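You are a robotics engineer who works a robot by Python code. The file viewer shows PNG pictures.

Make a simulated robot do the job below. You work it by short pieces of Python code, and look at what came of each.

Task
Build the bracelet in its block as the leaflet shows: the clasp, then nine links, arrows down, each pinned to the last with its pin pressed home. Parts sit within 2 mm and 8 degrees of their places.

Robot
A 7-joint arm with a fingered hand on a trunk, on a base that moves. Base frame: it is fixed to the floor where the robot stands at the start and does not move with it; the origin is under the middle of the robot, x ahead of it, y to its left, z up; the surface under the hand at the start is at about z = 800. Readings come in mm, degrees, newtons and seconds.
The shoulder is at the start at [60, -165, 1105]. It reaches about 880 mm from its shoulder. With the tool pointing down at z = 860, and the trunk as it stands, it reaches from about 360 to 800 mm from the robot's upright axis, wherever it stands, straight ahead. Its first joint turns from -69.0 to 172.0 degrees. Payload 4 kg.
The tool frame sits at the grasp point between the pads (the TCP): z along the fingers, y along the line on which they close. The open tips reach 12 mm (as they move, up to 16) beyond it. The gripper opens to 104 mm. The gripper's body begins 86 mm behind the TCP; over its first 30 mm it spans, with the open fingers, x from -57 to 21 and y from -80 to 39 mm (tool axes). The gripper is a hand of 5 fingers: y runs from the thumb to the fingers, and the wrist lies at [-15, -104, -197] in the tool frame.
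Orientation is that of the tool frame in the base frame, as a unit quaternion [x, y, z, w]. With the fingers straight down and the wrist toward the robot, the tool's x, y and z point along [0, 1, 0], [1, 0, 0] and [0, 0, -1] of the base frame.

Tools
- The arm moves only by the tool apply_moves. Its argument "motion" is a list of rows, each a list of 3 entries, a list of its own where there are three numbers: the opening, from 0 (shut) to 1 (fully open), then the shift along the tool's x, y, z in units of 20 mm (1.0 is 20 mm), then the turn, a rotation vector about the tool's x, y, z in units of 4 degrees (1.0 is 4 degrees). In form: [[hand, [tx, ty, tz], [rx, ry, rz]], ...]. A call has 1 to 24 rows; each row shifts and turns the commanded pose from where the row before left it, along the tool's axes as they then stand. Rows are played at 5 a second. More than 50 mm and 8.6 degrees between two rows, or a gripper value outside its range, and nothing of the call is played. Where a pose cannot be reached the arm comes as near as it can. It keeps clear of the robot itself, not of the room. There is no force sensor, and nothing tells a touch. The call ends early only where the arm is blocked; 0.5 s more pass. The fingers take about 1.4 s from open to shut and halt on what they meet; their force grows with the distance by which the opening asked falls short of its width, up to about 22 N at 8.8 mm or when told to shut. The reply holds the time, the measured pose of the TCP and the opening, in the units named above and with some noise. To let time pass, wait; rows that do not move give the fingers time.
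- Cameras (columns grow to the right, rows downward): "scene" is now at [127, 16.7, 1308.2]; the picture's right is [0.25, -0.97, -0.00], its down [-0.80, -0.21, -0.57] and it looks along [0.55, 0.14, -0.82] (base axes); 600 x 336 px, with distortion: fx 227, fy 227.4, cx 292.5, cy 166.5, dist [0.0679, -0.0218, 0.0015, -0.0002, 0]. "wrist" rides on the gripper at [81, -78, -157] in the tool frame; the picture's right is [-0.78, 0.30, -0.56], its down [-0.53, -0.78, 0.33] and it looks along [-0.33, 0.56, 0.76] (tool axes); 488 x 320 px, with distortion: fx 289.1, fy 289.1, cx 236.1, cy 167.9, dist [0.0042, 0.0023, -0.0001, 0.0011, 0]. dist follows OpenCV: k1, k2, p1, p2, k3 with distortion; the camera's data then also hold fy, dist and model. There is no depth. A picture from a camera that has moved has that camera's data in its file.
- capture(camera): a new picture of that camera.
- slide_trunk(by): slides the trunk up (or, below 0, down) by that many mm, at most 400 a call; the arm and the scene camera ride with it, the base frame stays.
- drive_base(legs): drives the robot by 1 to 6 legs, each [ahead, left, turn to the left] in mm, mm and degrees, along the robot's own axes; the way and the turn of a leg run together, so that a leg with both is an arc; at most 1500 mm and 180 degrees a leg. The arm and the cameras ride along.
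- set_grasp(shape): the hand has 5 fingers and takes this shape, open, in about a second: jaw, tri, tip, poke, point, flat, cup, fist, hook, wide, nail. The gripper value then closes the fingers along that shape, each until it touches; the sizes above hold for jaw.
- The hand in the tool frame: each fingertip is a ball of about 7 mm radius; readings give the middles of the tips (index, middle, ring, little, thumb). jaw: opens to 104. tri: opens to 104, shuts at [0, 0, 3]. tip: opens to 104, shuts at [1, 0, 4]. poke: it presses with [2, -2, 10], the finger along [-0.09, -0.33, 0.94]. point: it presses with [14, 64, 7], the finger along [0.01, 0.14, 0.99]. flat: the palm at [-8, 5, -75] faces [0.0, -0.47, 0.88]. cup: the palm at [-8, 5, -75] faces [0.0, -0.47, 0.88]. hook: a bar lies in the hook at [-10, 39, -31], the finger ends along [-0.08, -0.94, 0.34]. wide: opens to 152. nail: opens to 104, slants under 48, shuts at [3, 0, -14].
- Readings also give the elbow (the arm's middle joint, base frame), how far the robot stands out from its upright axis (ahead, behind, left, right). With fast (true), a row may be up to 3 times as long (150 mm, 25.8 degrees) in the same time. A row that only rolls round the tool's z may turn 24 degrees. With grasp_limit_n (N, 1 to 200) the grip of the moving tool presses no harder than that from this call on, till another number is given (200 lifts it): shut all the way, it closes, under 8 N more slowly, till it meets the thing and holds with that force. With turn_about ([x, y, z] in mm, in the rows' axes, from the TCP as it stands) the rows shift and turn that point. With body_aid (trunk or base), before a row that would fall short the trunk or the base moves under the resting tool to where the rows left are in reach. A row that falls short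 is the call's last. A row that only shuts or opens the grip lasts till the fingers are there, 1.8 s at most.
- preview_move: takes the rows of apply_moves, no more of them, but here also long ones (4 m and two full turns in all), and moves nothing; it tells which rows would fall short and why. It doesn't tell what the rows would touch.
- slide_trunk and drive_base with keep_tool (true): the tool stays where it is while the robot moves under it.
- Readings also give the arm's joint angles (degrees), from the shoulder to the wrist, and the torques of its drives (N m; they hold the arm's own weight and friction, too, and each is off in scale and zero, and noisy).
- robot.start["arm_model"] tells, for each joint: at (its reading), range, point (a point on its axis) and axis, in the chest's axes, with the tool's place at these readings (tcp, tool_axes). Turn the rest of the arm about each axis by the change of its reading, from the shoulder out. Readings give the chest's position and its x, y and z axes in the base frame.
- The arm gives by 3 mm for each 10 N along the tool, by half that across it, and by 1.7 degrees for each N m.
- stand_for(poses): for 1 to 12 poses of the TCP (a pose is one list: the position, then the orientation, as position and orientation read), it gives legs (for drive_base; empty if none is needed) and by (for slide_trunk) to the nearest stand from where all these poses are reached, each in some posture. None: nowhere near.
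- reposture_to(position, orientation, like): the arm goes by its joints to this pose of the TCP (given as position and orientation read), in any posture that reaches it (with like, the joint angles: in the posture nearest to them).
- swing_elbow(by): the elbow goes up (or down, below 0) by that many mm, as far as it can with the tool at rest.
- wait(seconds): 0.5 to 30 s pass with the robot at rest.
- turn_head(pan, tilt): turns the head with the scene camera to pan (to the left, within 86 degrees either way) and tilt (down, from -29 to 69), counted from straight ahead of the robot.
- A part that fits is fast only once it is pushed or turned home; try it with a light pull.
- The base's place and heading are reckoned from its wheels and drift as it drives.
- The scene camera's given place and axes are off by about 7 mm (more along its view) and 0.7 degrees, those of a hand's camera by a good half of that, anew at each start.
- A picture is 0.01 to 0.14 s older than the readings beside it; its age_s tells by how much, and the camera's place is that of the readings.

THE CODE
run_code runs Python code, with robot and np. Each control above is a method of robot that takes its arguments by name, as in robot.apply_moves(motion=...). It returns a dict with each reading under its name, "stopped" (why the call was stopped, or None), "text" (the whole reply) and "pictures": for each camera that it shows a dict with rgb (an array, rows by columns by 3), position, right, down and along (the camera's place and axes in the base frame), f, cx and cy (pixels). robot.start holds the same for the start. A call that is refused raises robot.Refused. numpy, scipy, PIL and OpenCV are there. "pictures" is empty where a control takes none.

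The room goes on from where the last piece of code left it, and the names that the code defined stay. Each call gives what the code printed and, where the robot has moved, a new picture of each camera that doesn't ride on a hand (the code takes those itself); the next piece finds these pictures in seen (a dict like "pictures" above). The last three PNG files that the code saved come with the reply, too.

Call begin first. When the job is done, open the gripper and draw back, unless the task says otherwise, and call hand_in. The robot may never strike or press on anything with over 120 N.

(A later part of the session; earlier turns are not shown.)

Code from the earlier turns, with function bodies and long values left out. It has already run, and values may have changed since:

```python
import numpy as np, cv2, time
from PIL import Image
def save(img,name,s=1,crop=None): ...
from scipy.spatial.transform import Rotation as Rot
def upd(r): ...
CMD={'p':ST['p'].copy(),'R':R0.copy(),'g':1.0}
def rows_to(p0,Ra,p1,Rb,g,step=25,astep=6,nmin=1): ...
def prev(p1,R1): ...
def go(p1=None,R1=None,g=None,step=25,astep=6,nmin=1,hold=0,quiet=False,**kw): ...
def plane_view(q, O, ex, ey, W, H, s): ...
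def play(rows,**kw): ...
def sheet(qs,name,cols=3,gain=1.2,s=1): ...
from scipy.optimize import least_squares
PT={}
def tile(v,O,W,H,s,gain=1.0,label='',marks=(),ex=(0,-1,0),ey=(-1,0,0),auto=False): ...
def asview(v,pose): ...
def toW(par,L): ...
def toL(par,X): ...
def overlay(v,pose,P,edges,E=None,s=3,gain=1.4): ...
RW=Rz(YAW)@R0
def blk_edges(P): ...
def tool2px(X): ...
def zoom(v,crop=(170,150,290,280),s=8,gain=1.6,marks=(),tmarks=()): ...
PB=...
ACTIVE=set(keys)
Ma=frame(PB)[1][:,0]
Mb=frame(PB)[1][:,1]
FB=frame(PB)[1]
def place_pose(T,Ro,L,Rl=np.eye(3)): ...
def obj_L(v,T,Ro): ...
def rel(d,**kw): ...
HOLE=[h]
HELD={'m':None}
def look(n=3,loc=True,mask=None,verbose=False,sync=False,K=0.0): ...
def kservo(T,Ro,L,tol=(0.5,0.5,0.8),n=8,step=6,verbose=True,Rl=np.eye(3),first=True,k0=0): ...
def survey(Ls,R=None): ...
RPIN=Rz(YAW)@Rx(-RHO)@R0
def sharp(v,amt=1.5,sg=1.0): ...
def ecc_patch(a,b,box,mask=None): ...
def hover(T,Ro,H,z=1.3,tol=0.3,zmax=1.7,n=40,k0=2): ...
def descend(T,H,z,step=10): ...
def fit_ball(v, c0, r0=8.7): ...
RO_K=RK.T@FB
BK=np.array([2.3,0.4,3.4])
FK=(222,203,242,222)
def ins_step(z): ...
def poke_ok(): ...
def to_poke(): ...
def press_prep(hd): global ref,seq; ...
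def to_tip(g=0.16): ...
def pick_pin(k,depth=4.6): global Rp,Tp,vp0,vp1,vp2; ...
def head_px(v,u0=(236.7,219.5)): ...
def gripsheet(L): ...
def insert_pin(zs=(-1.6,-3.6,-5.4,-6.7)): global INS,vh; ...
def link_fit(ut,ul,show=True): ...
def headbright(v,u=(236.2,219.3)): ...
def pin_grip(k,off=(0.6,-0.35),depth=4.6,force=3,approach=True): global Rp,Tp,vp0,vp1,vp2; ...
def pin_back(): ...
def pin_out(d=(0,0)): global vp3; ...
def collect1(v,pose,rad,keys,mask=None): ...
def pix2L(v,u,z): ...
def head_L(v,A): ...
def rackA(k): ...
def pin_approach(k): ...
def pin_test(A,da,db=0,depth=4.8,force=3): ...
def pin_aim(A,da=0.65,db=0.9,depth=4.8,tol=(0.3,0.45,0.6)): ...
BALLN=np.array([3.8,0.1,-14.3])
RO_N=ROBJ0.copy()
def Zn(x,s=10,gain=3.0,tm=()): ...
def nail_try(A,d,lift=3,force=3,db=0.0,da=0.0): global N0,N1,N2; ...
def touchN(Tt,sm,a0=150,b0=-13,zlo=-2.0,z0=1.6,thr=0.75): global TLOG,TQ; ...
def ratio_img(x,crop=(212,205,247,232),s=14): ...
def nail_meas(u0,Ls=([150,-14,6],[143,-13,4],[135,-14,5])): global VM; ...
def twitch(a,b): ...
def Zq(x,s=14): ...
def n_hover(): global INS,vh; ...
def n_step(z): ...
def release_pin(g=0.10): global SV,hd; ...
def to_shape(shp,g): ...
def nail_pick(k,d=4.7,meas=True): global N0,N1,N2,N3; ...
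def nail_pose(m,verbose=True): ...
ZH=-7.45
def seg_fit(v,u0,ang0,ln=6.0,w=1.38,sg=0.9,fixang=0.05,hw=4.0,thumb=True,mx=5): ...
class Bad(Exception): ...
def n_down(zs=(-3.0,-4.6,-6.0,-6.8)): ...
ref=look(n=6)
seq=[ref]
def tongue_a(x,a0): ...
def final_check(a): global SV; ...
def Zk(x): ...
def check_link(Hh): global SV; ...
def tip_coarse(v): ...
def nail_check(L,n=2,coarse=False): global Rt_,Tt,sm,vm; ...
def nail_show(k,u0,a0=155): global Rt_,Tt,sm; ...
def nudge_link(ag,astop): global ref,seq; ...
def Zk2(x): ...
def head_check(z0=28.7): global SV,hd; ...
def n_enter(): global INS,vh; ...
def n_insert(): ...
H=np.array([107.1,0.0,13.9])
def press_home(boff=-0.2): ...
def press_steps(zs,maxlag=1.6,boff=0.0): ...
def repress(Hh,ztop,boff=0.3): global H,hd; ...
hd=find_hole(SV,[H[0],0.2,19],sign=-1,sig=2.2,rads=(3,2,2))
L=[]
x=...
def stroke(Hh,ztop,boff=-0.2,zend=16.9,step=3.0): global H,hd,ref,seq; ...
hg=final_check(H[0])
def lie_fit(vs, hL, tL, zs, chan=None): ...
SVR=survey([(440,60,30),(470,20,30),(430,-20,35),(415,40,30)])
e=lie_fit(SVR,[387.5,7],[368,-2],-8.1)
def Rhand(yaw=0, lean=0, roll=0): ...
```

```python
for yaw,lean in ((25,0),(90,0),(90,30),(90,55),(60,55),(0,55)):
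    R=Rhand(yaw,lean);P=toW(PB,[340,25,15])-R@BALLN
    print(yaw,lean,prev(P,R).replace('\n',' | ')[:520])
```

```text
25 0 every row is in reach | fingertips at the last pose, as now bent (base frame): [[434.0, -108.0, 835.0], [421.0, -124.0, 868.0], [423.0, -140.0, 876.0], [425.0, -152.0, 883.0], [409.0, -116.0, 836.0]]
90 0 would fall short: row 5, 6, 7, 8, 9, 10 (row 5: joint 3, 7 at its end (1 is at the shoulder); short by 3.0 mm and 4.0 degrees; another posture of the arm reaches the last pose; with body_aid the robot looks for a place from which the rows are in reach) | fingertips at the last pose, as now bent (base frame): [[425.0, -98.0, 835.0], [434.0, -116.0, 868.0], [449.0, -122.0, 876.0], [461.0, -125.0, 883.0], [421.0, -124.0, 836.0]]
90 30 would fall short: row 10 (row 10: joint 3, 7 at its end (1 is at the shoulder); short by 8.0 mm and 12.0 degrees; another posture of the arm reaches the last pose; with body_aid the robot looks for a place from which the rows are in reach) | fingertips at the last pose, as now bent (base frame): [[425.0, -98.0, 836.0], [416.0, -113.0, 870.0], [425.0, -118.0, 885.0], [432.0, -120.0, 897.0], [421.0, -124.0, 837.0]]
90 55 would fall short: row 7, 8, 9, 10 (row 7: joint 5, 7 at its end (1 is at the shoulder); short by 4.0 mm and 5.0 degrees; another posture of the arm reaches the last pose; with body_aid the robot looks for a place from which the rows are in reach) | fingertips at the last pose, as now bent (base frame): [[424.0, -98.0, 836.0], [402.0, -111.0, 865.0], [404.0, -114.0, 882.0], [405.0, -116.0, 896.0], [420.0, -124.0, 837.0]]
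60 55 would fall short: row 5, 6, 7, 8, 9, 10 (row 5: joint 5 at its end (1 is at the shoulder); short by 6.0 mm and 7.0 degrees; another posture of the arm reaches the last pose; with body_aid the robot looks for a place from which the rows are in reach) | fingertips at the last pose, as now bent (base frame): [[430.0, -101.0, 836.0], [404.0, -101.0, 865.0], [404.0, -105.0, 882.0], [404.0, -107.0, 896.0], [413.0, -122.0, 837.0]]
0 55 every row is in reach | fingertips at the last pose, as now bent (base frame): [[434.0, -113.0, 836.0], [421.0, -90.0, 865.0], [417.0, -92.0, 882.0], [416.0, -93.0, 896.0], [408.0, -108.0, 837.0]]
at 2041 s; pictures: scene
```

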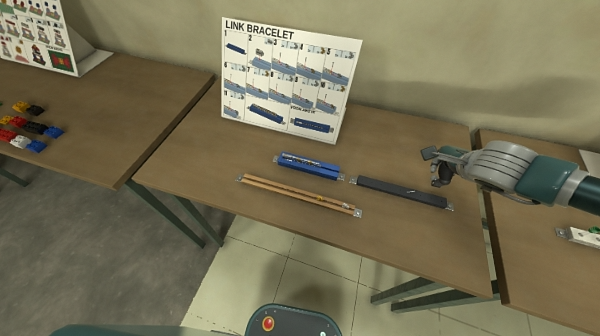

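```python
def RLz(yaw): return Rot.from_euler('z',yaw,degrees=True).as_matrix()
Rl4=RLz(26)
r=go(g=0.06,hold=3,quiet=True);print(np.array(r['fingertips'])[[0,4]])
P_,R_=place_pose(BALLN,RO_N,[340,0,30],Rl4);go(P_,R_,quiet=True)
v=kservo(BALLN,RO_N,[340,0,-8.1+12],tol=(1,1,0.7),n=4,step=8,Rl=Rl4)
x0=look(n=3);L=[x0];z=9.6
while z>5.4:
    go(toW(PB,[340,0,-8.1+z])-x0['Rt']@BALLN,step=2,quiet=True);x=look(n=3);L.append(x);l=obj_L(x,BALLN,RO_N)[0]
    print(round(z,1),(l[2]+8.1).round(2),l[:2].round(1),x['tq'][:4],ecc_patch(x0,x,(238,190,254,206)).round(2),ecc_patch(x0,x,(228,222,246,238)).round(2))
    if l[2]+8.1-z>1.5: break
    z-=0.6
rel([0,0,10],step=4)
sheet([Zn(x,s=8,gain=2.2,tm=[BALLN]) for x in (L[0],L[-2],L[-1])],'w.png',cols=3)
```

```text
[[  3.9  11.  -13.9]
 [  3.  -10.7 -15. ]]
 servo [[-0.5, -0.3, -1.99], [0.45, 0.69, -0.32]] rot [-0.2  0.2 25.7] sd [0.08 0.13 0.21]
9.6 8.87 [340.7   0.2] [13.61, 0.39, 7.58, 0.92] [ 0.17 -0.01] [0.05 0.01]
9.0 8.3 [340.5   1. ] [13.15, 0.53, 7.37, 1.28] [ 0.17 -0.02] [0.1 0. ]
8.4 8.34 [340.6   1. ] [13.28, 0.38, 7.2, 1.17] [ 0.16 -0.02] [0.1  0.03]
7.8 7.73 [339.8   0.4] [13.15, 0.26, 7.22, 1.14] [0.21 0.01] [0.09 0.01]
7.2 8.0 [339.5   0.5] [11.55, 0.78, 5.95, 1.04] [0.36 1.04] [-0.03  0.52]
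6.6 7.66 [339.6   0.2] [12.1, 0.47, 6.28, 0.97] [0.82 0.35] [-0.09  0.48]
6.0 7.63 [339.6   0.1] [11.43, 0.84, 5.36, 0.98] [0.84 0.37] [-0.03  0.47]
at 2055 s; pictures: scene, w.png
```

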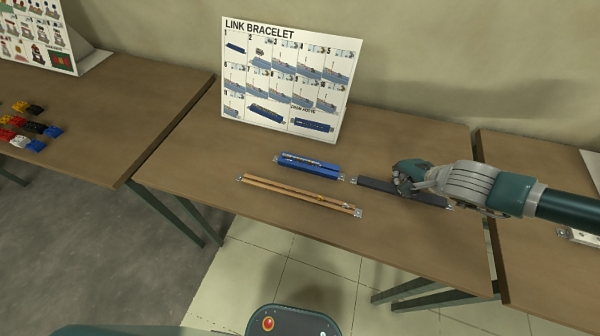

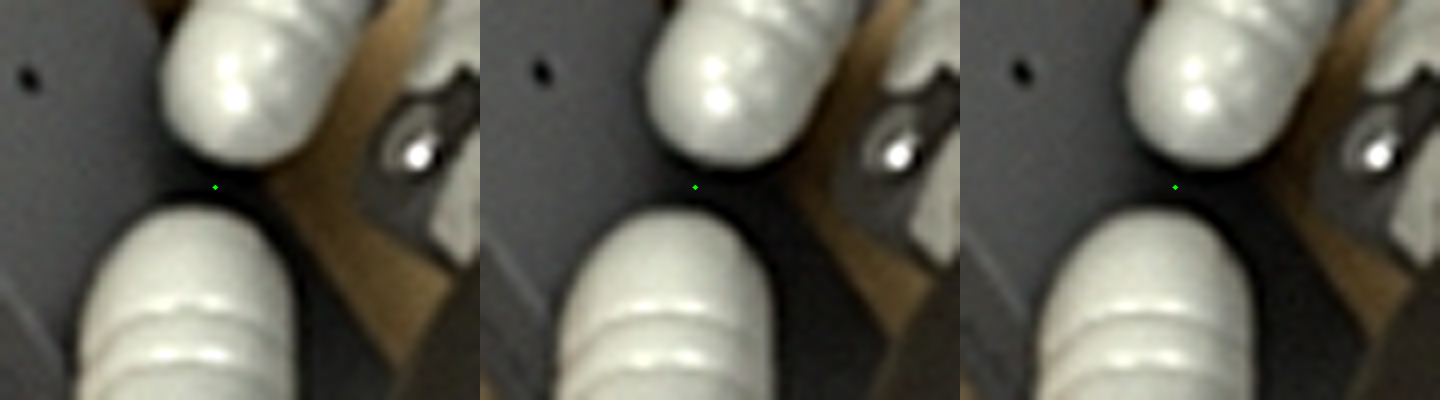

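```python
def lie_grip(hc,zs,yaw,g=0.06,force=4,dx=0.0):
    global G0,G1,G2
    Rl=RLz(yaw);c=np.array([hc[0],hc[1],zs])+Rl@np.array([dx,0,0.]);HELD['m']=None
    go(g=0.12,hold=1,quiet=True);go(g=g,hold=3,quiet=True)
    kservo(BALLN,RO_N,c+[0,0,18],tol=(1,1,1),n=3,step=8,Rl=Rl,verbose=False)
    v=kservo(BALLN,RO_N,c+[0,0,9.0],tol=(0.45,0.45,0.6),n=20,Rl=Rl,first=False,k0=1,verbose=False);t0=v['tq'][0]
    print('above',(obj_L(v,BALLN,RO_N)[0]-c).round(2),v['sd'].round(2),t0)
    for z in (7.5,7.1,6.8):
        go(toW(PB,c+[0,0,z])-v['Rt']@BALLN,step=2,quiet=True);G0=look(n=5);l=obj_L(G0,BALLN,RO_N)[0]-c;print(z,l.round(2),G0['tq'][0])
        if l[2]<7.95: break
    return G0
hc=np.array([387.2,7.05])
P_,R_=place_pose(BALLN,RO_N,[*hc,14],Rl4);go(P_,R_,quiet=True)
lie_grip(hc,-8.1,26)
def Zw(x,s=9,gain=2.2,tm=()): return zoom(sharp(x,1),crop=(195,180,275,245),s=s,gain=gain,tmarks=tm)
Image.fromarray(Zw(G0,s=12,tm=[BALLN,BALLN+[0,0,5.75]])).save('w.png')
```

```text
above [-0.23  0.42  8.96] [0.08 0.1  0.16] 12.4
7.5 [-1.17  0.16  7.71] 10.78
at 2064 s; pictures: scene, w.png
```

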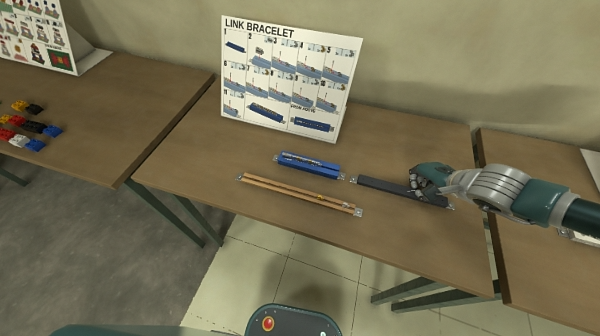

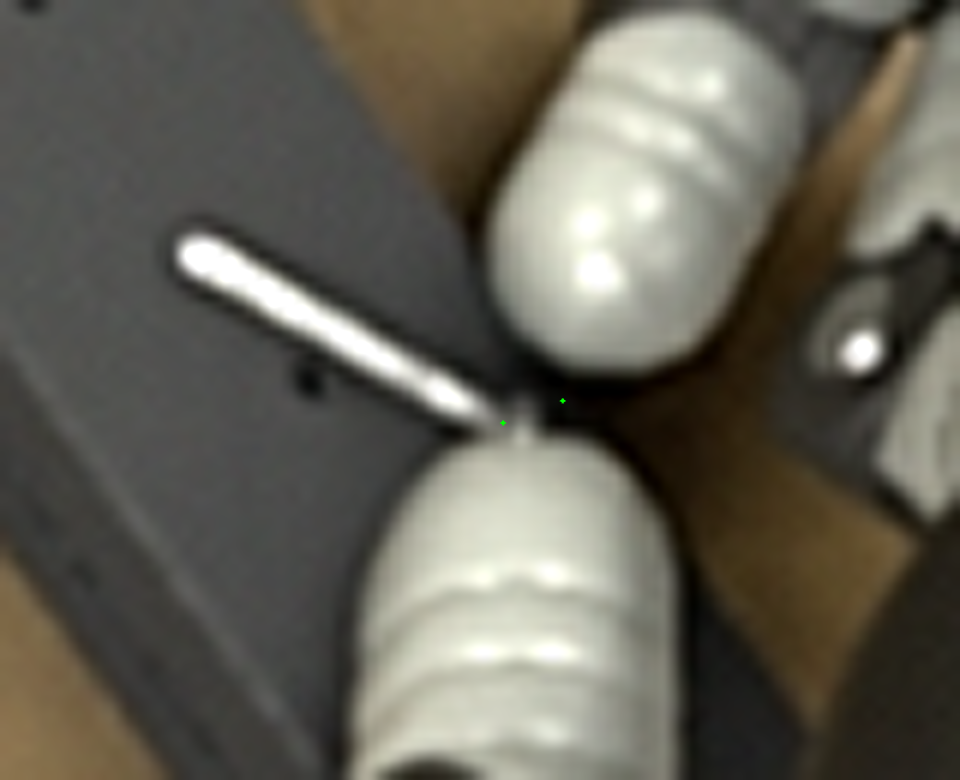

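```python
def lie_land(hc,zs,yaw,dx=0.0,n=8):
    global G0
    Rl=RLz(yaw);c=np.array([hc[0],hc[1],zs])+Rl@np.array([dx,0,0.])
    for i in range(n):
        v=kservo(BALLN,RO_N,c+[0,0,9.2],tol=(0.5,0.6,0.8),n=10,Rl=Rl,first=False,k0=2,verbose=False)
        for z in (7.5,7.0,6.6):
            go(toW(PB,c+[0,0,z])-v['Rt']@BALLN,step=2,quiet=True);G0=look(n=5);l=obj_L(G0,BALLN,RO_N)[0]-c
            if l[2]<7.95: break
        e=Rl.T@l;print(e.round(2),G0['tq'][0],v['tq'][0])
        if abs(e[0])<0.55 and abs(e[1])<1.0 and l[2]<8.0: return True
    return False
if lie_land(hc,-8.1,26,dx=-0.2):
    go(g=0.0,hold=2,grasp_limit_n=4,quiet=True);G1=look(n=6);print((G1['L']-G0['L']).round(2),G1['tips'][[0,4]].ravel(),G1['w'])
    rel([0,0,4],step=2);G2=look(n=6);print((G2['L']-G0['L']).round(2),G2['tips'][[0,4]].ravel(),G2['w'])
    sheet([Zw(x,s=7,tm=[BALLN+[0,0,5.75]]) for x in (G0,G1,G2)],'w.png',cols=3)
```

```text
[ 0.37 -0.54  7.86] 11.89 12.11
[-0.11  0.08  0.07] [  3.7   5.9 -14.2   3.6  -8.4 -14.7] 0.0
[-0.1  -0.95  3.16] [  3.9   5.5 -14.3   3.6  -8.4 -14.7] 0.0
at 2074 s; pictures: scene, w.png
```

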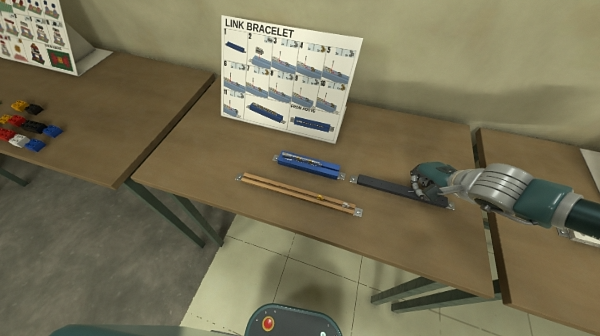

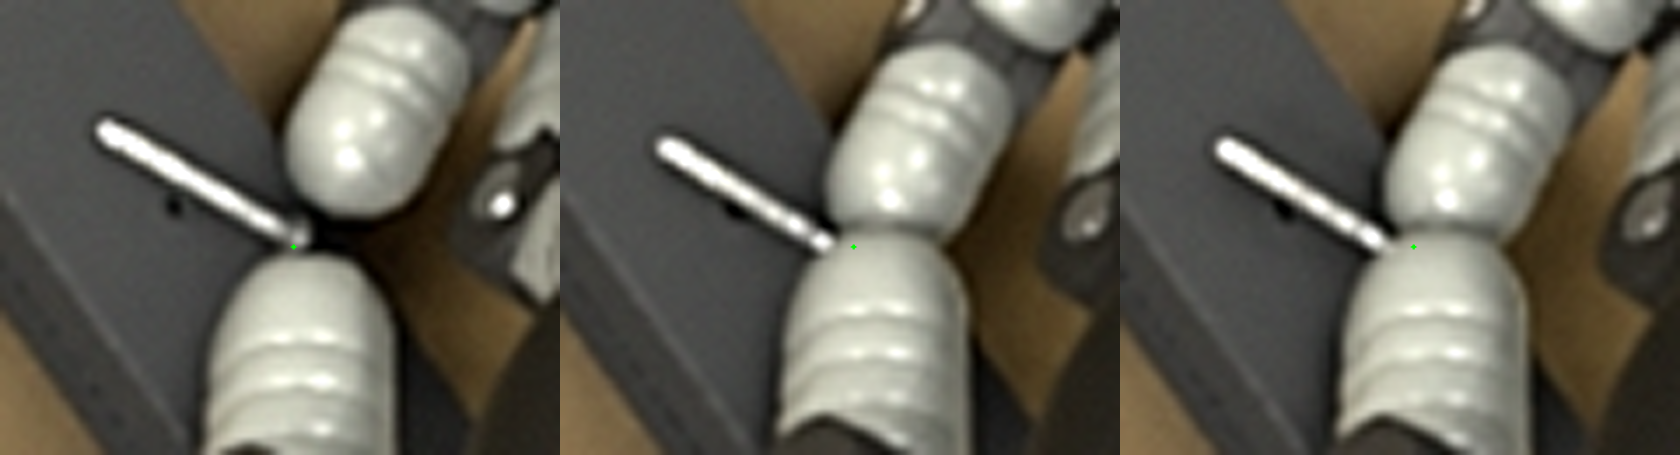

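```python
rel([0,0,10],step=4);G3=look(n=4);rel([0,0,30],step=10)
HDP=np.array([3.8,-0.5,-8.3])
def goh(L,lean,yaw=0,step=10,astep=4,**kw):
    # move so that the held head follows a straight line while the hand turns
    R1=Rhand(yaw,lean);R0=CMD['R'].copy();h0=CMD['p']+R0@HDP;h1=toW(PB,L);rv=Rot.from_matrix(R0.T@R1).as_rotvec()
    n=int(max(1,np.ceil(np.linalg.norm(h1-h0)/step),np.ceil(np.degrees(np.linalg.norm(rv))/astep)));rows=[];p=CMD['p'].copy();R=R0
    for i in range(1,n+1):
        Rn=R0@Rot.from_rotvec(rv*i/n).as_matrix();pn=h0+(h1-h0)*i/n-Rn@HDP;rows+=rows_to(p,R,pn,Rn,CMD['g'],step=1e3,astep=1e3);p,R=pn,Rn
    if kw.get('preview'): return robot.preview_move(motion=rows[:24])['text']
    CMD['p']=p;CMD['R']=R;play(rows)
hmX=np.zeros((320,488),np.uint8);cv2.fillPoly(hmX,[np.array([[203,194],[245,208],[240,222],[215,232],[200,218]])],1);HELD['m']=hmX
goh([205,-12,40],0,step=20);x=look(n=4,sync=True);G4=x
print(goh([199,-12,30],50,preview=True)[:200])
goh([199,-12,30],50);x=look(n=6);print(np.round(x['j']),obj_L(x,HDP,RO_N)[0].round(2),x['sd'].round(2),x['dv'].round(2))
save(overlay(x,x['pose'],PB,blk_edges,x['E'],s=2.5),'w.png')
sheet([Zw(a,s=7,tm=[HDP]) for a in (G3,G4,x)],'w2.png',cols=3)
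```

```text
every row is in reach
fingertips at the last pose, as now bent (base frame): [[413.0, 39.0, 854.0], [409.0, 63.0, 890.0], [405.0, 58.0, 907.0], [404.0, 56.0, 920.0], [400.0, 40.0, 856.0]]
[  89.   10. -122.   99. -128.  109.  -93.] [198.31 -11.91  29.1 ] [0.18 0.1  0.1 ] [-0.16  0.01  0.12 -0.06 -1.16 -1.34]
at 2083 s; pictures: scene, w.png, w2.png
```

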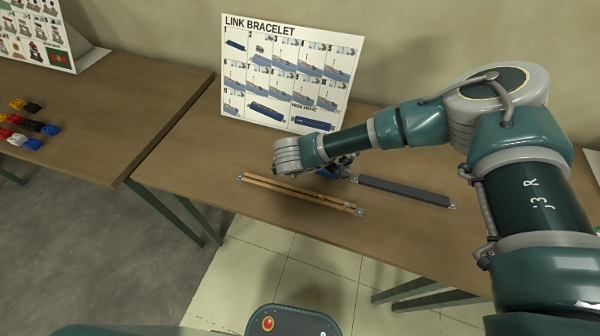

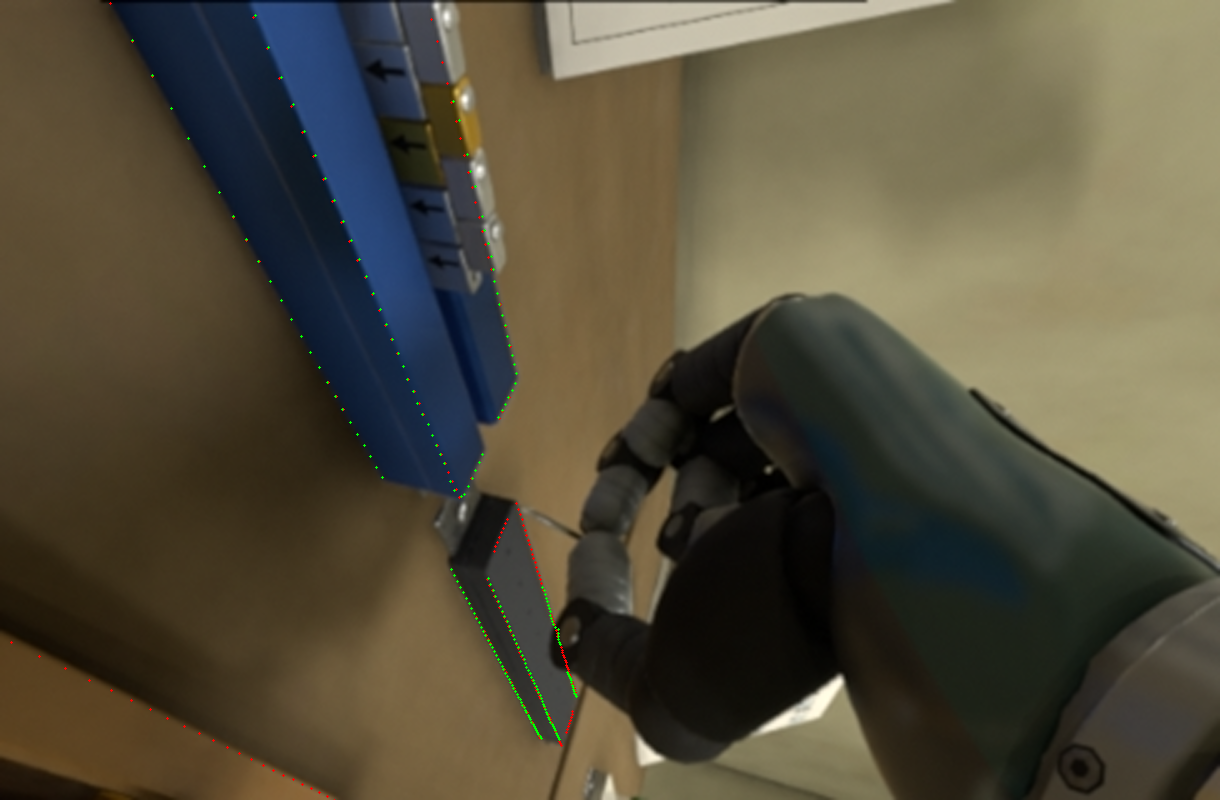

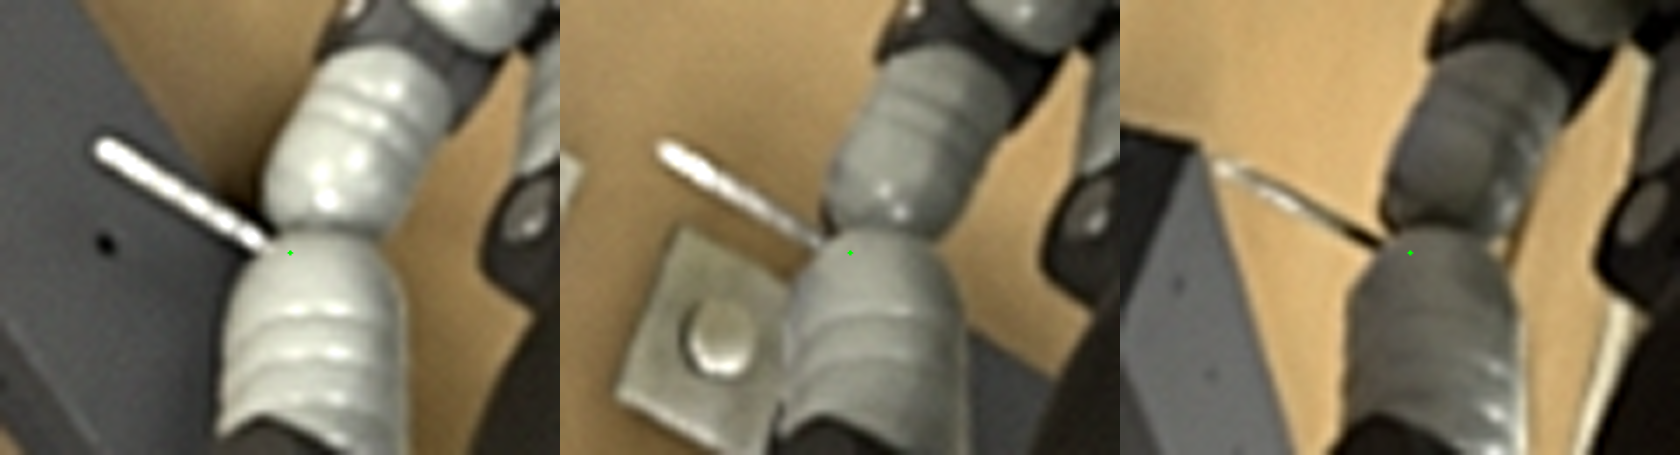

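```python
def pin_marks(phis=(0,30,60,90)): return [HDP+20.8*np.array([np.cos(np.radians(p)),0,np.sin(np.radians(p))]) for p in phis]
PV=[]
def pv_step(L,lean,K=0.4):
    goh(L,lean,step=2.5,astep=2.5);x=look(n=4,K=K);PV.append(x);print(L,lean,obj_L(x,HDP,RO_N)[0].round(2),x['tq'][:4],x['tips'][[0,4]].ravel());return x
def pv_sheet(L,name='w.png',cols=3): sheet([zoom(sharp(a,1),crop=(195,190,255,235),s=9,gain=2.6,tmarks=pin_marks()+[HDP]) for a in L],name,cols=cols)
look(n=2,K=0.8)
goh([196,-12,20],50);look(n=2,K=0.6)
for L in ([195,-12,10],[190,-12,10.5],[186.5,-12,12.5],[183.5,-12,14.5],[181,-12,16]): pv_step(L,50)
pv_sheet(PV)
```

```text
[195, -12, 10] 50 [195.29 -12.52   8.75] [20.36, 0.44, 6.37, 0.28] [  4.4   5.  -14.    3.2  -8.4 -15.2]
[190, -12, 10.5] 50 [191.53 -10.51  10.05] [20.51, -0.04, 6.08, 0.22] [  4.4   5.  -14.    3.2  -8.4 -15.2]
[186.5, -12, 12.5] 50 [187.21 -11.09  12.47] [20.22, 0.07, 6.0, 0.09] [  4.4   5.  -14.    3.2  -8.4 -15.2]
[183.5, -12, 14.5] 50 [183.56 -12.46  14.12] [19.83, 0.13, 5.98, 0.28] [  4.4   5.  -14.    3.2  -8.4 -15.2]
[181, -12, 16] 50 [179.21 -13.36  16.82] [20.78, -0.14, 6.55, 0.18] [  4.4   5.  -14.    2.   -7.5 -15.2]
at 2091 s; pictures: scene, w.png
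```

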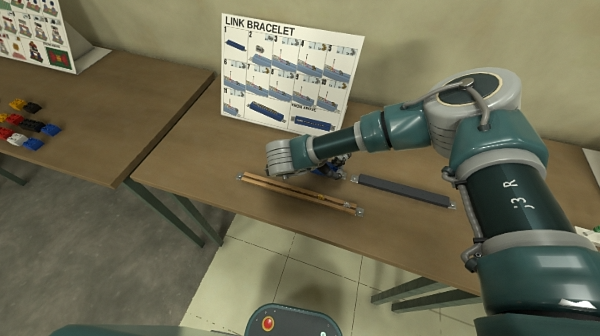

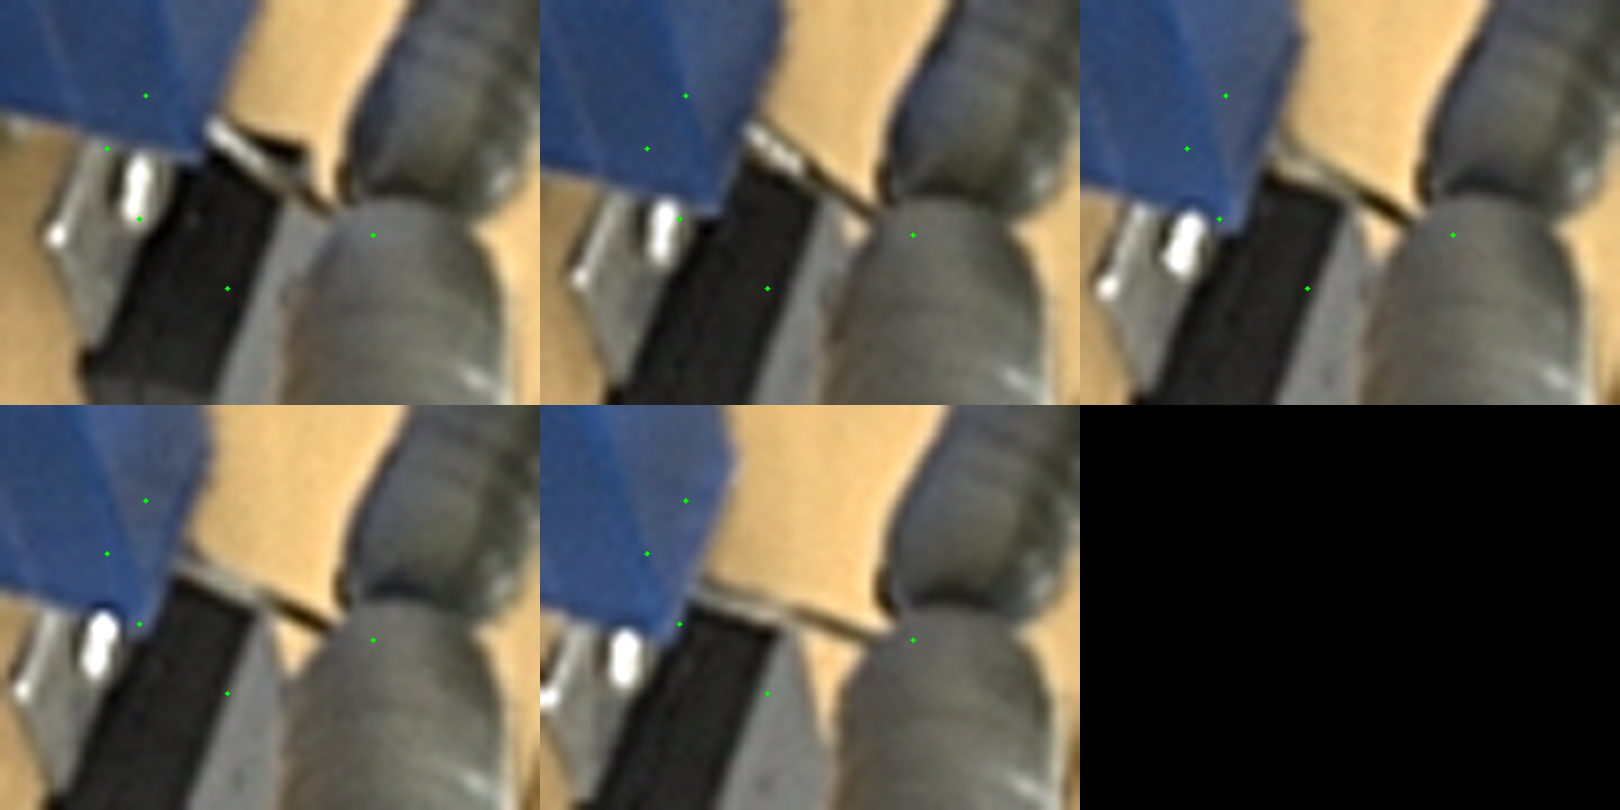

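```python
PV=[]
for lean in (42,33,24,15,7,0): pv_step([179.0,-12,15.5],lean,K=0.5)
pv_sheet(PV)
```

```text
[179.0, -12, 15.5] 42 [178.7  -12.15  15.49] [19.52, 0.04, 6.5, 0.14] [  4.4   5.  -14.    2.   -7.5 -15.2]
[179.0, -12, 15.5] 33 [180.23 -12.02  15.3 ] [19.39, -0.09, 6.63, 0.58] [  4.4   5.  -14.    2.   -7.5 -15.2]
[179.0, -12, 15.5] 24 [177.45 -12.22  15.81] [19.17, -0.14, 7.24, 0.55] [  4.4   5.  -14.    3.4  -7.6 -15.1]
[179.0, -12, 15.5] 15 [179.28 -13.55  14.99] [18.91, 0.71, 7.15, 0.68] [  4.4   5.  -14.    3.4  -7.6 -15.1]
[179.0, -12, 15.5] 7 [178.89 -12.38  15.98] [18.17, 0.83, 7.34, 1.05] [  4.4   5.  -14.    3.4  -7.6 -15.1]
[179.0, -12, 15.5] 0 [178.43 -11.3   16.21] [17.75, 0.35, 7.43, 1.14] [  3.2   3.7 -13.8   3.3  -7.2 -16.1]
at 2101 s; pictures: scene, w.png
```

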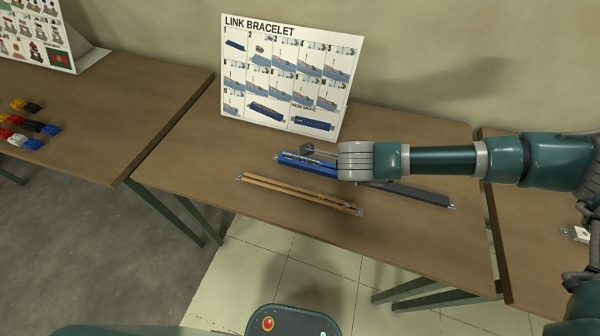

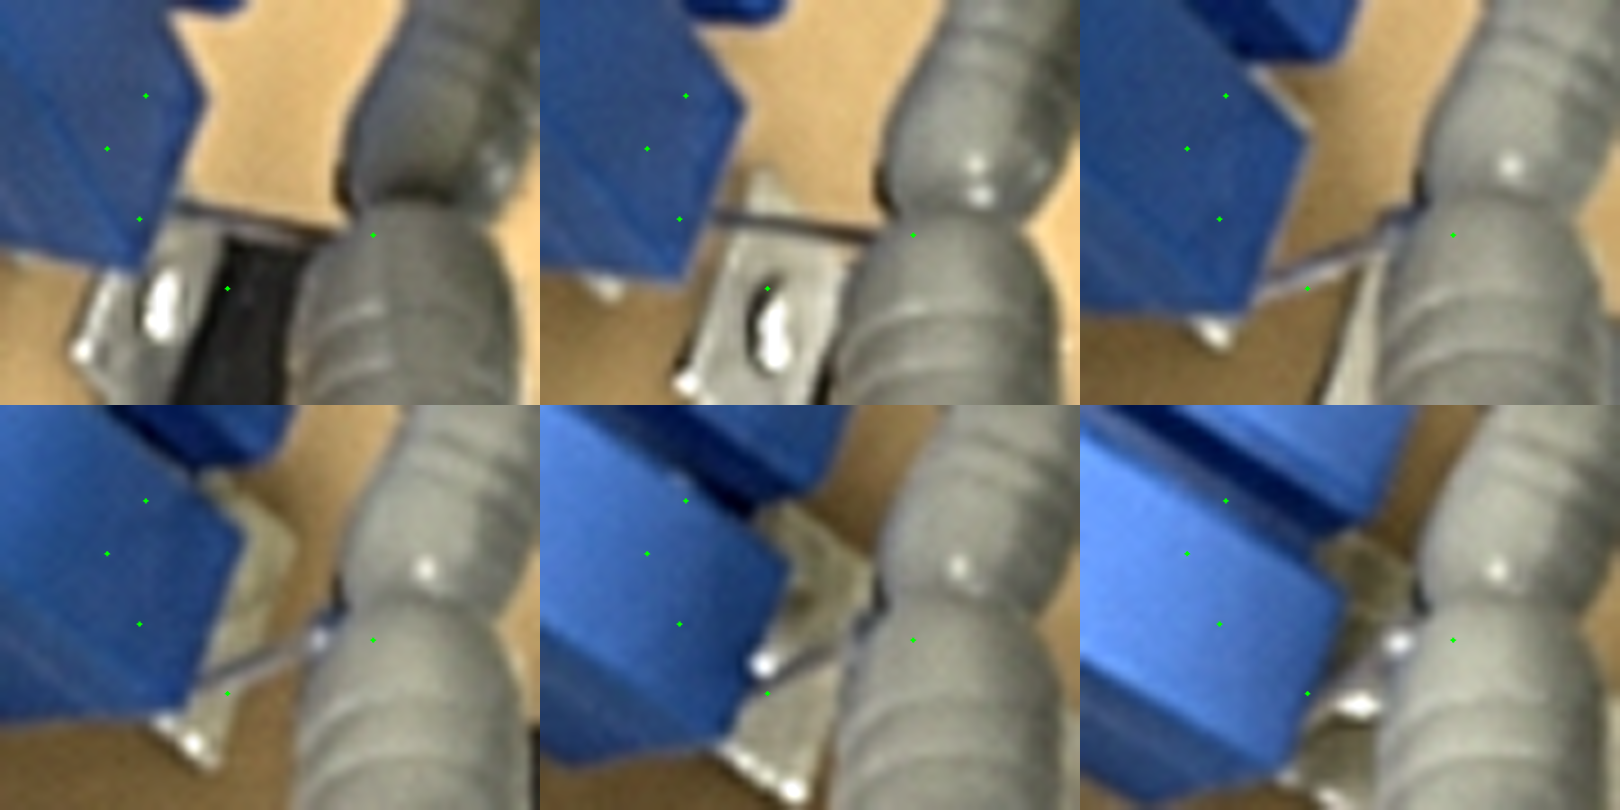

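```python
PV=[]
pv_step([184,-12,16],0);pv_step([184,-12,32],0);goh([163,-15,30],0,step=5);x=look(n=8,K=0.5);PV.append(x)
sheet([zoom(sharp(a,1),crop=(205,200,250,238),s=13,gain=2.6,tmarks=pin_marks((90,))+[HDP,HDP+[4,0,0]]) for a in PV],'w.png',cols=3)
```

```text
[184, -12, 16] 0 [184.24 -11.48  16.99] [17.68, 0.8, 7.52, 0.86] [  3.2   3.7 -13.8   3.3  -7.2 -16.1]
[184, -12, 32] 0 [183.54 -11.65  30.64] [17.71, 0.36, 7.3, 0.95] [  3.2   3.7 -13.8   3.3  -7.2 -16.1]
at 2107 s; pictures: scene, w.png
```

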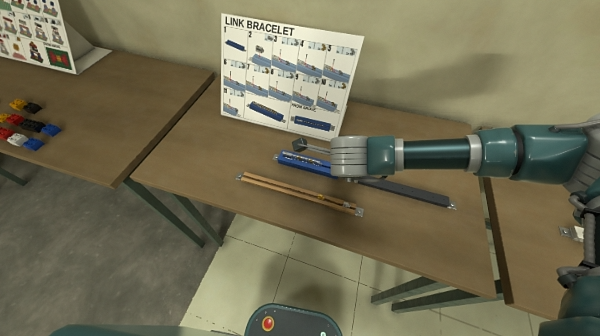

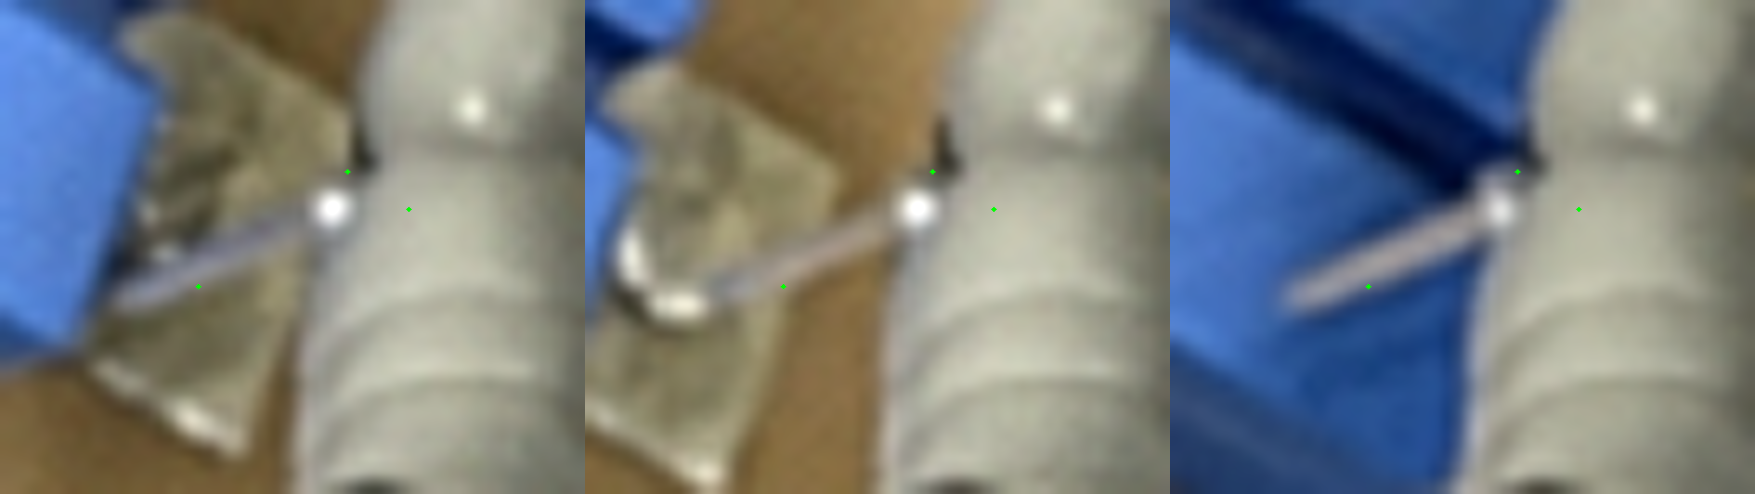

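```python
x=PV[-1];sm=seg_fit(x,(213.3,222.7),-0.42);print(sm.round(2))
def pose_ht(uh,m,y0=-1.2):
    def geo(q):
        hd_=q[:3];ax=np.array([q[3],q[4],1]);ax=ax/np.linalg.norm(ax);return hd_,hd_+21.3*ax,-ax
    def res(q):
        hd_,T,_=geo(q);return np.r_[(tool2px(T)-m[:2])/0.15,(tool2px(hd_)-uh)/0.4,(q[1]-y0)/0.9,(q[2]-ZH)/0.5]
    s=least_squares(res,[6,y0,ZH,0,0]);hd_,T,ax=geo(s.x)
    z0=RO_N[:,2];rv=np.cross(z0,ax);rv*=np.arcsin(np.linalg.norm(rv))/np.linalg.norm(rv);R=Rot.from_rotvec(rv).as_matrix()@RO_N
    print('tip',T.round(2),'head',hd_.round(2),'tilt',np.degrees(RO_N.T@rv).round(1),'chi',s.fun.round(1))
    if np.degrees(np.linalg.norm(rv))>25: raise Bad()
    return T,R
Tt,Rt_=pose_ht(np.array([229.7,215.3]),sm)
HELD['m']=hmX
kservo(Tt,Rt_,[160,-14,6],tol=(2,1.5,1.5),n=2,step=8,verbose=False);vm=look(n=8);m=seg_fit(vm,sm[:2],sm[2]);print(m.round(2))
Image.fromarray(zoom(sharp(vm,1),crop=(205,200,250,238),s=18,gain=2.6,tmarks=[Tt,Tt+Rt_[:,2]*21.3])).save('w.png')
```

```text
[213.83 222.58  -0.39   2.23]
tip [ 7.19 -2.84 13.97] head [ 7.7  -2.11 -7.31] tilt [-2.  -1.4  0. ] chi [ 0.  -0.   0.2 -0.3 -1.   0.3]
[214.38 222.37  -0.39   2.9 ]
at 2108 s; pictures: scene, w.png
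```

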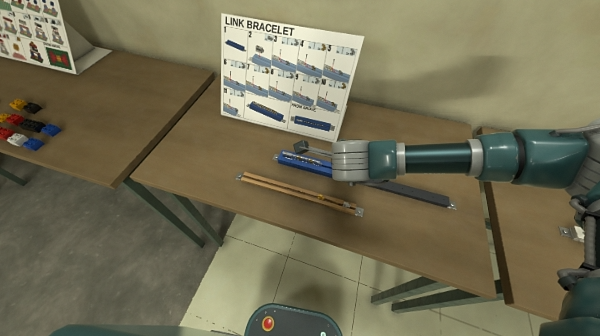

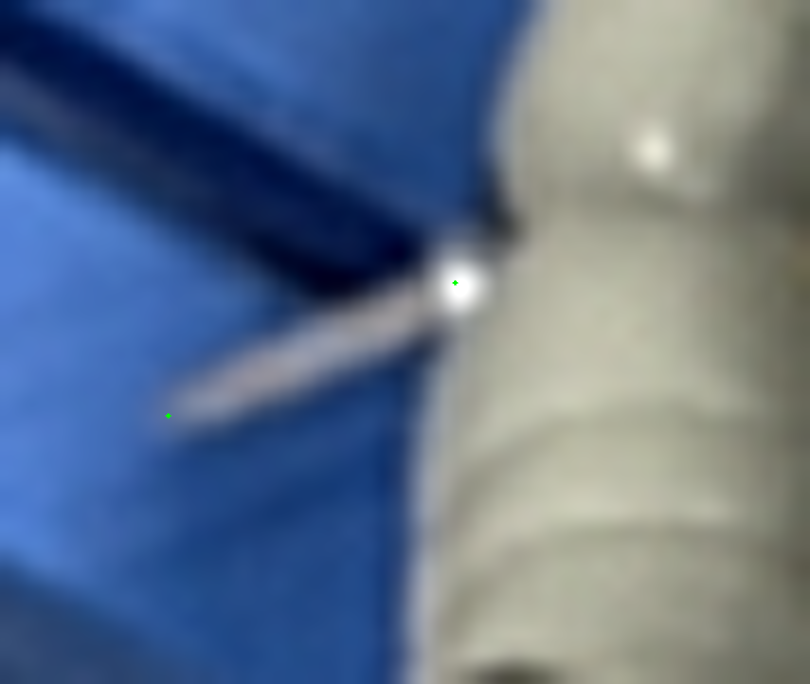

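```python
sm=(sm+m)/2;Tt,Rt_=pose_ht(np.array([229.85,215.3]),sm)
ACTIVE.add(('rh',5));ACTIVE.add(('rh',8));ACTIVE.discard(('rh',1))
H=toL(PB,PT[('rh',1)]);H[2]=-8.1
rel([0,0,8],step=6)
kservo(Tt,Rt_,H+[0,0,14],tol=(2,2,2),n=1,step=15,verbose=False);kservo(Tt,Rt_,H+[0,0,5],tol=(.8,.8,1),n=3,step=8)
vh=hover(Tt,Rt_,H,z=1.7,tol=0.35,zmax=2.0);INS=[vh];print('twitch',twitch(vm,vh).round(2),(obj_L(vh,Tt,Rt_)[0]-H).round(2),vh['tq'][:3],vh['sd'].round(2))
n_step(-1.2)
def Zq(x,s=14): return zoom(sharp(x,1),crop=(203,206,238,234),s=s,gain=2.8,tmarks=[Tt,Tt+Rt_[:,2]*8],marks=[toW(PB,H)])
sheet([Zq(x,20) for x in INS],'w.png',cols=2)
```

```text
tip [ 7.02 -2.67 13.97] head [ 7.6  -2.06 -7.32] tilt [-1.6 -1.6  0. ] chi [ 0.  -0.   0.2 -0.3 -1.   0.3]
 servo [[0.42, 0.59, -0.48]] rot [ 0.2 -0.1 -0.1] sd [0.17 0.1  0.25]
 hover 18 [[0.51, 0.5, 2.53], [-0.52, 0.77, 1.96], [-0.1, 0.33, 1.65]] mean [-0.36  0.17  2.  ] sd [0.68 0.52 0.44]
twitch [1.7  0.92 2.11 0.15] [-0.09  0.32  1.62] [15.28, 0.86, 7.52] [0.17 0.1  0.24]
-1.2 [-1.07 -0.05 -0.74] twitch [ 0.09 -0.12  0.25 -0.18] [14.38, 1.56, 6.23]
at 2137 s; pictures: scene, w.png
```

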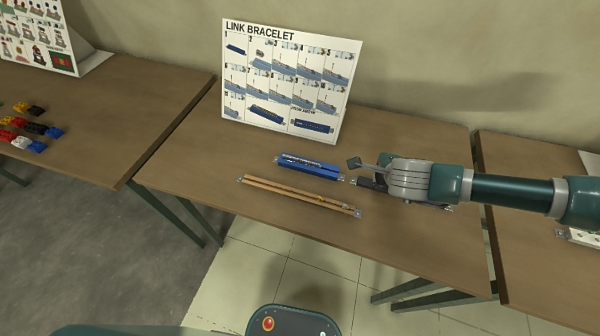

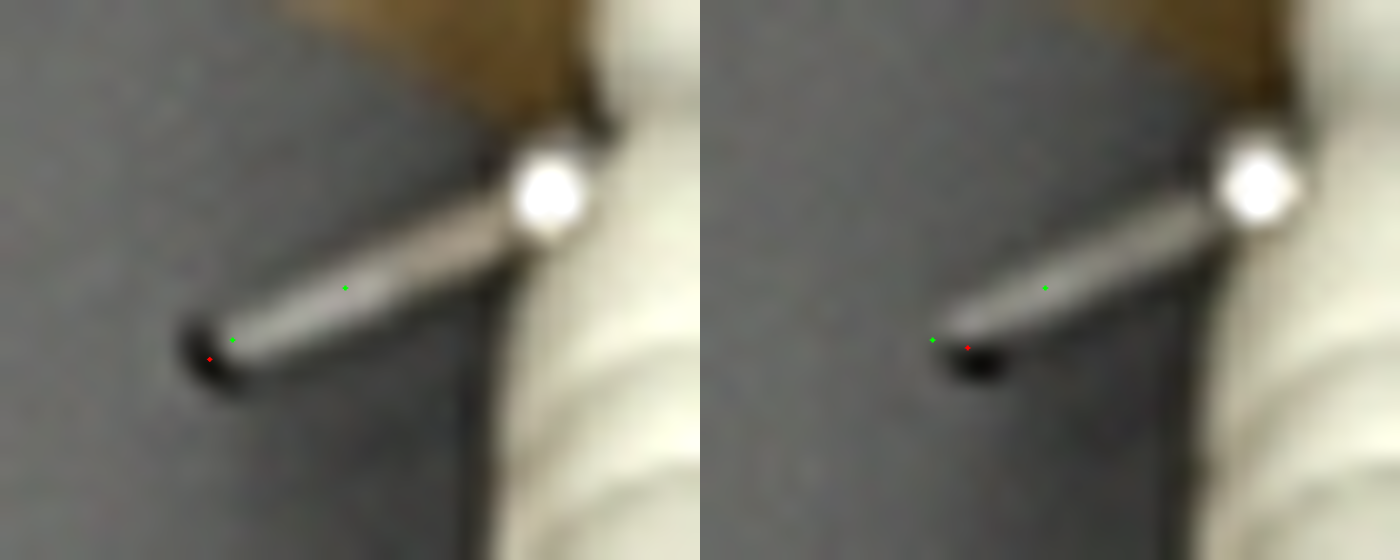

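```python
print(H,Tt,CMD['g'])
v=descend(Tt,H+[-1,0,0],2.2);print((obj_L(v,Tt,Rt_)[0]-H).round(2),v['tq'][:3])
v0=v
vh=hover(Tt,Rt_,H,z=1.5,tol=0.35,zmax=2.2);INS=[vh];print((obj_L(vh,Tt,Rt_)[0]-H).round(2),obj_L(vh,Tt,Rt_)[1])
sheet([Zq(x,20) for x in (v0,vh)],'w.png',cols=2)
```

```text
[273.59  -0.42  -8.1 ] [ 7.02153418 -2.66934863 13.96796349] 0.0
[-2.03  0.39  1.7 ] [15.21, 0.61, 7.25]
 hover 4 [[-0.37, -0.03, 0.57], [-0.64, 0.48, 0.55], [-0.14, 0.12, 1.39]] mean [-0.55  0.21  1.22] sd [0.34 0.19 0.74]
[-0.15  0.17  1.35] [ 0.3050674  -0.10911358 -0.11745363]
at 2143 s; pictures: scene, w.png
```

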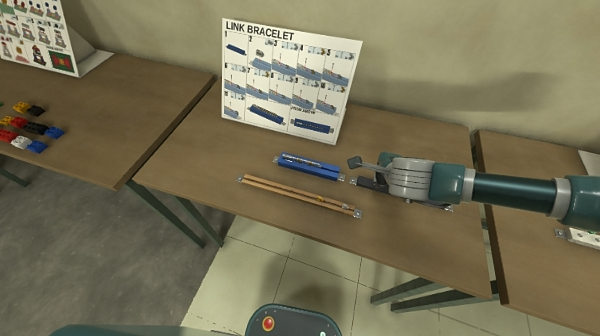

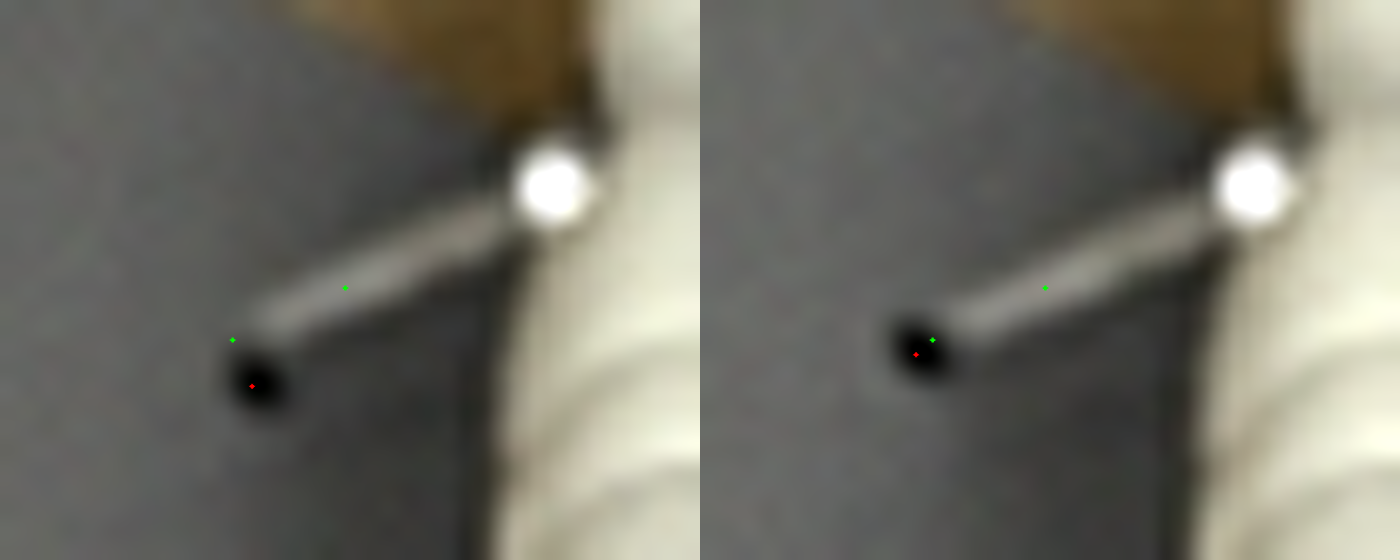

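```python
n_step(-1.2)
sheet([Zq(x,20) for x in INS],'w.png',cols=2)
```

```text
-1.2 [ 0.09 -0.28 -1.61] twitch [ 0.13  0.02  0.01 -0.  ] [15.94, 0.93, 7.18]
at 2144 s; pictures: scene, w.png
```

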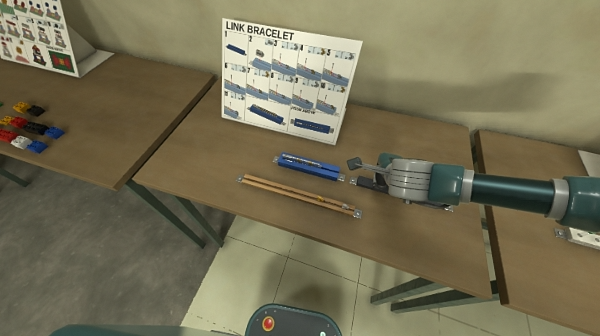

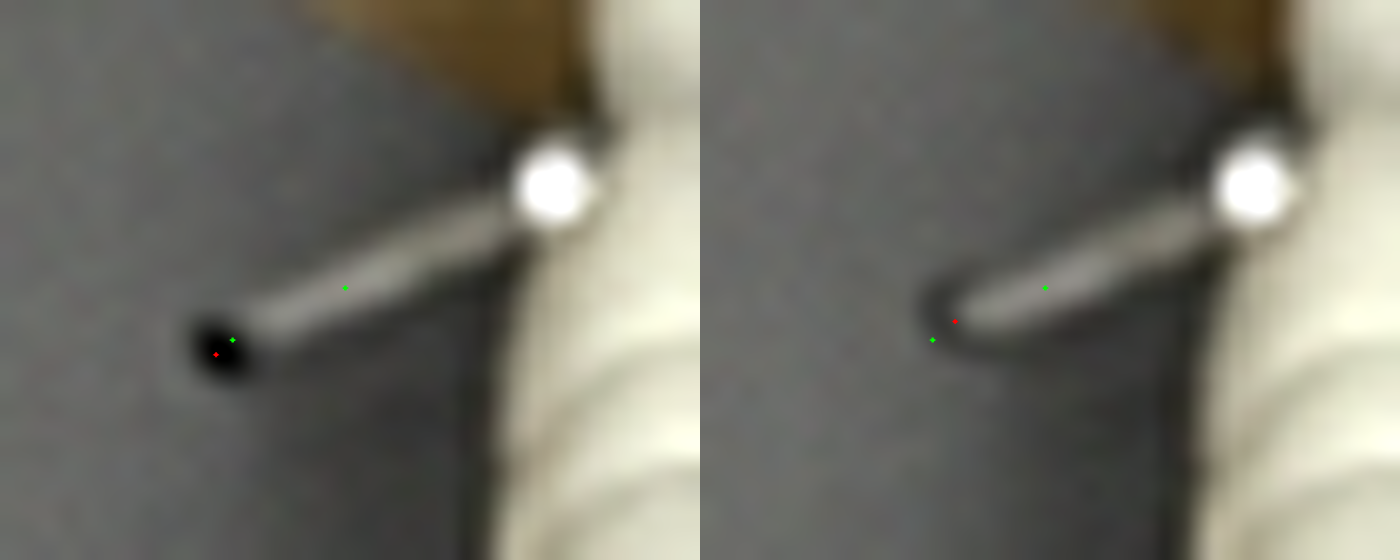

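```python
n_step(-2.8)
sheet([Zq(x,16) for x in INS],'w.png',cols=3)
```

```text
-2.8 [ 0.2  -0.52 -3.22] twitch [ 0.15 -0.01 -0.02 -0.  ] [15.64, 0.8, 7.19]
at 2145 s; pictures: scene, w.png
```

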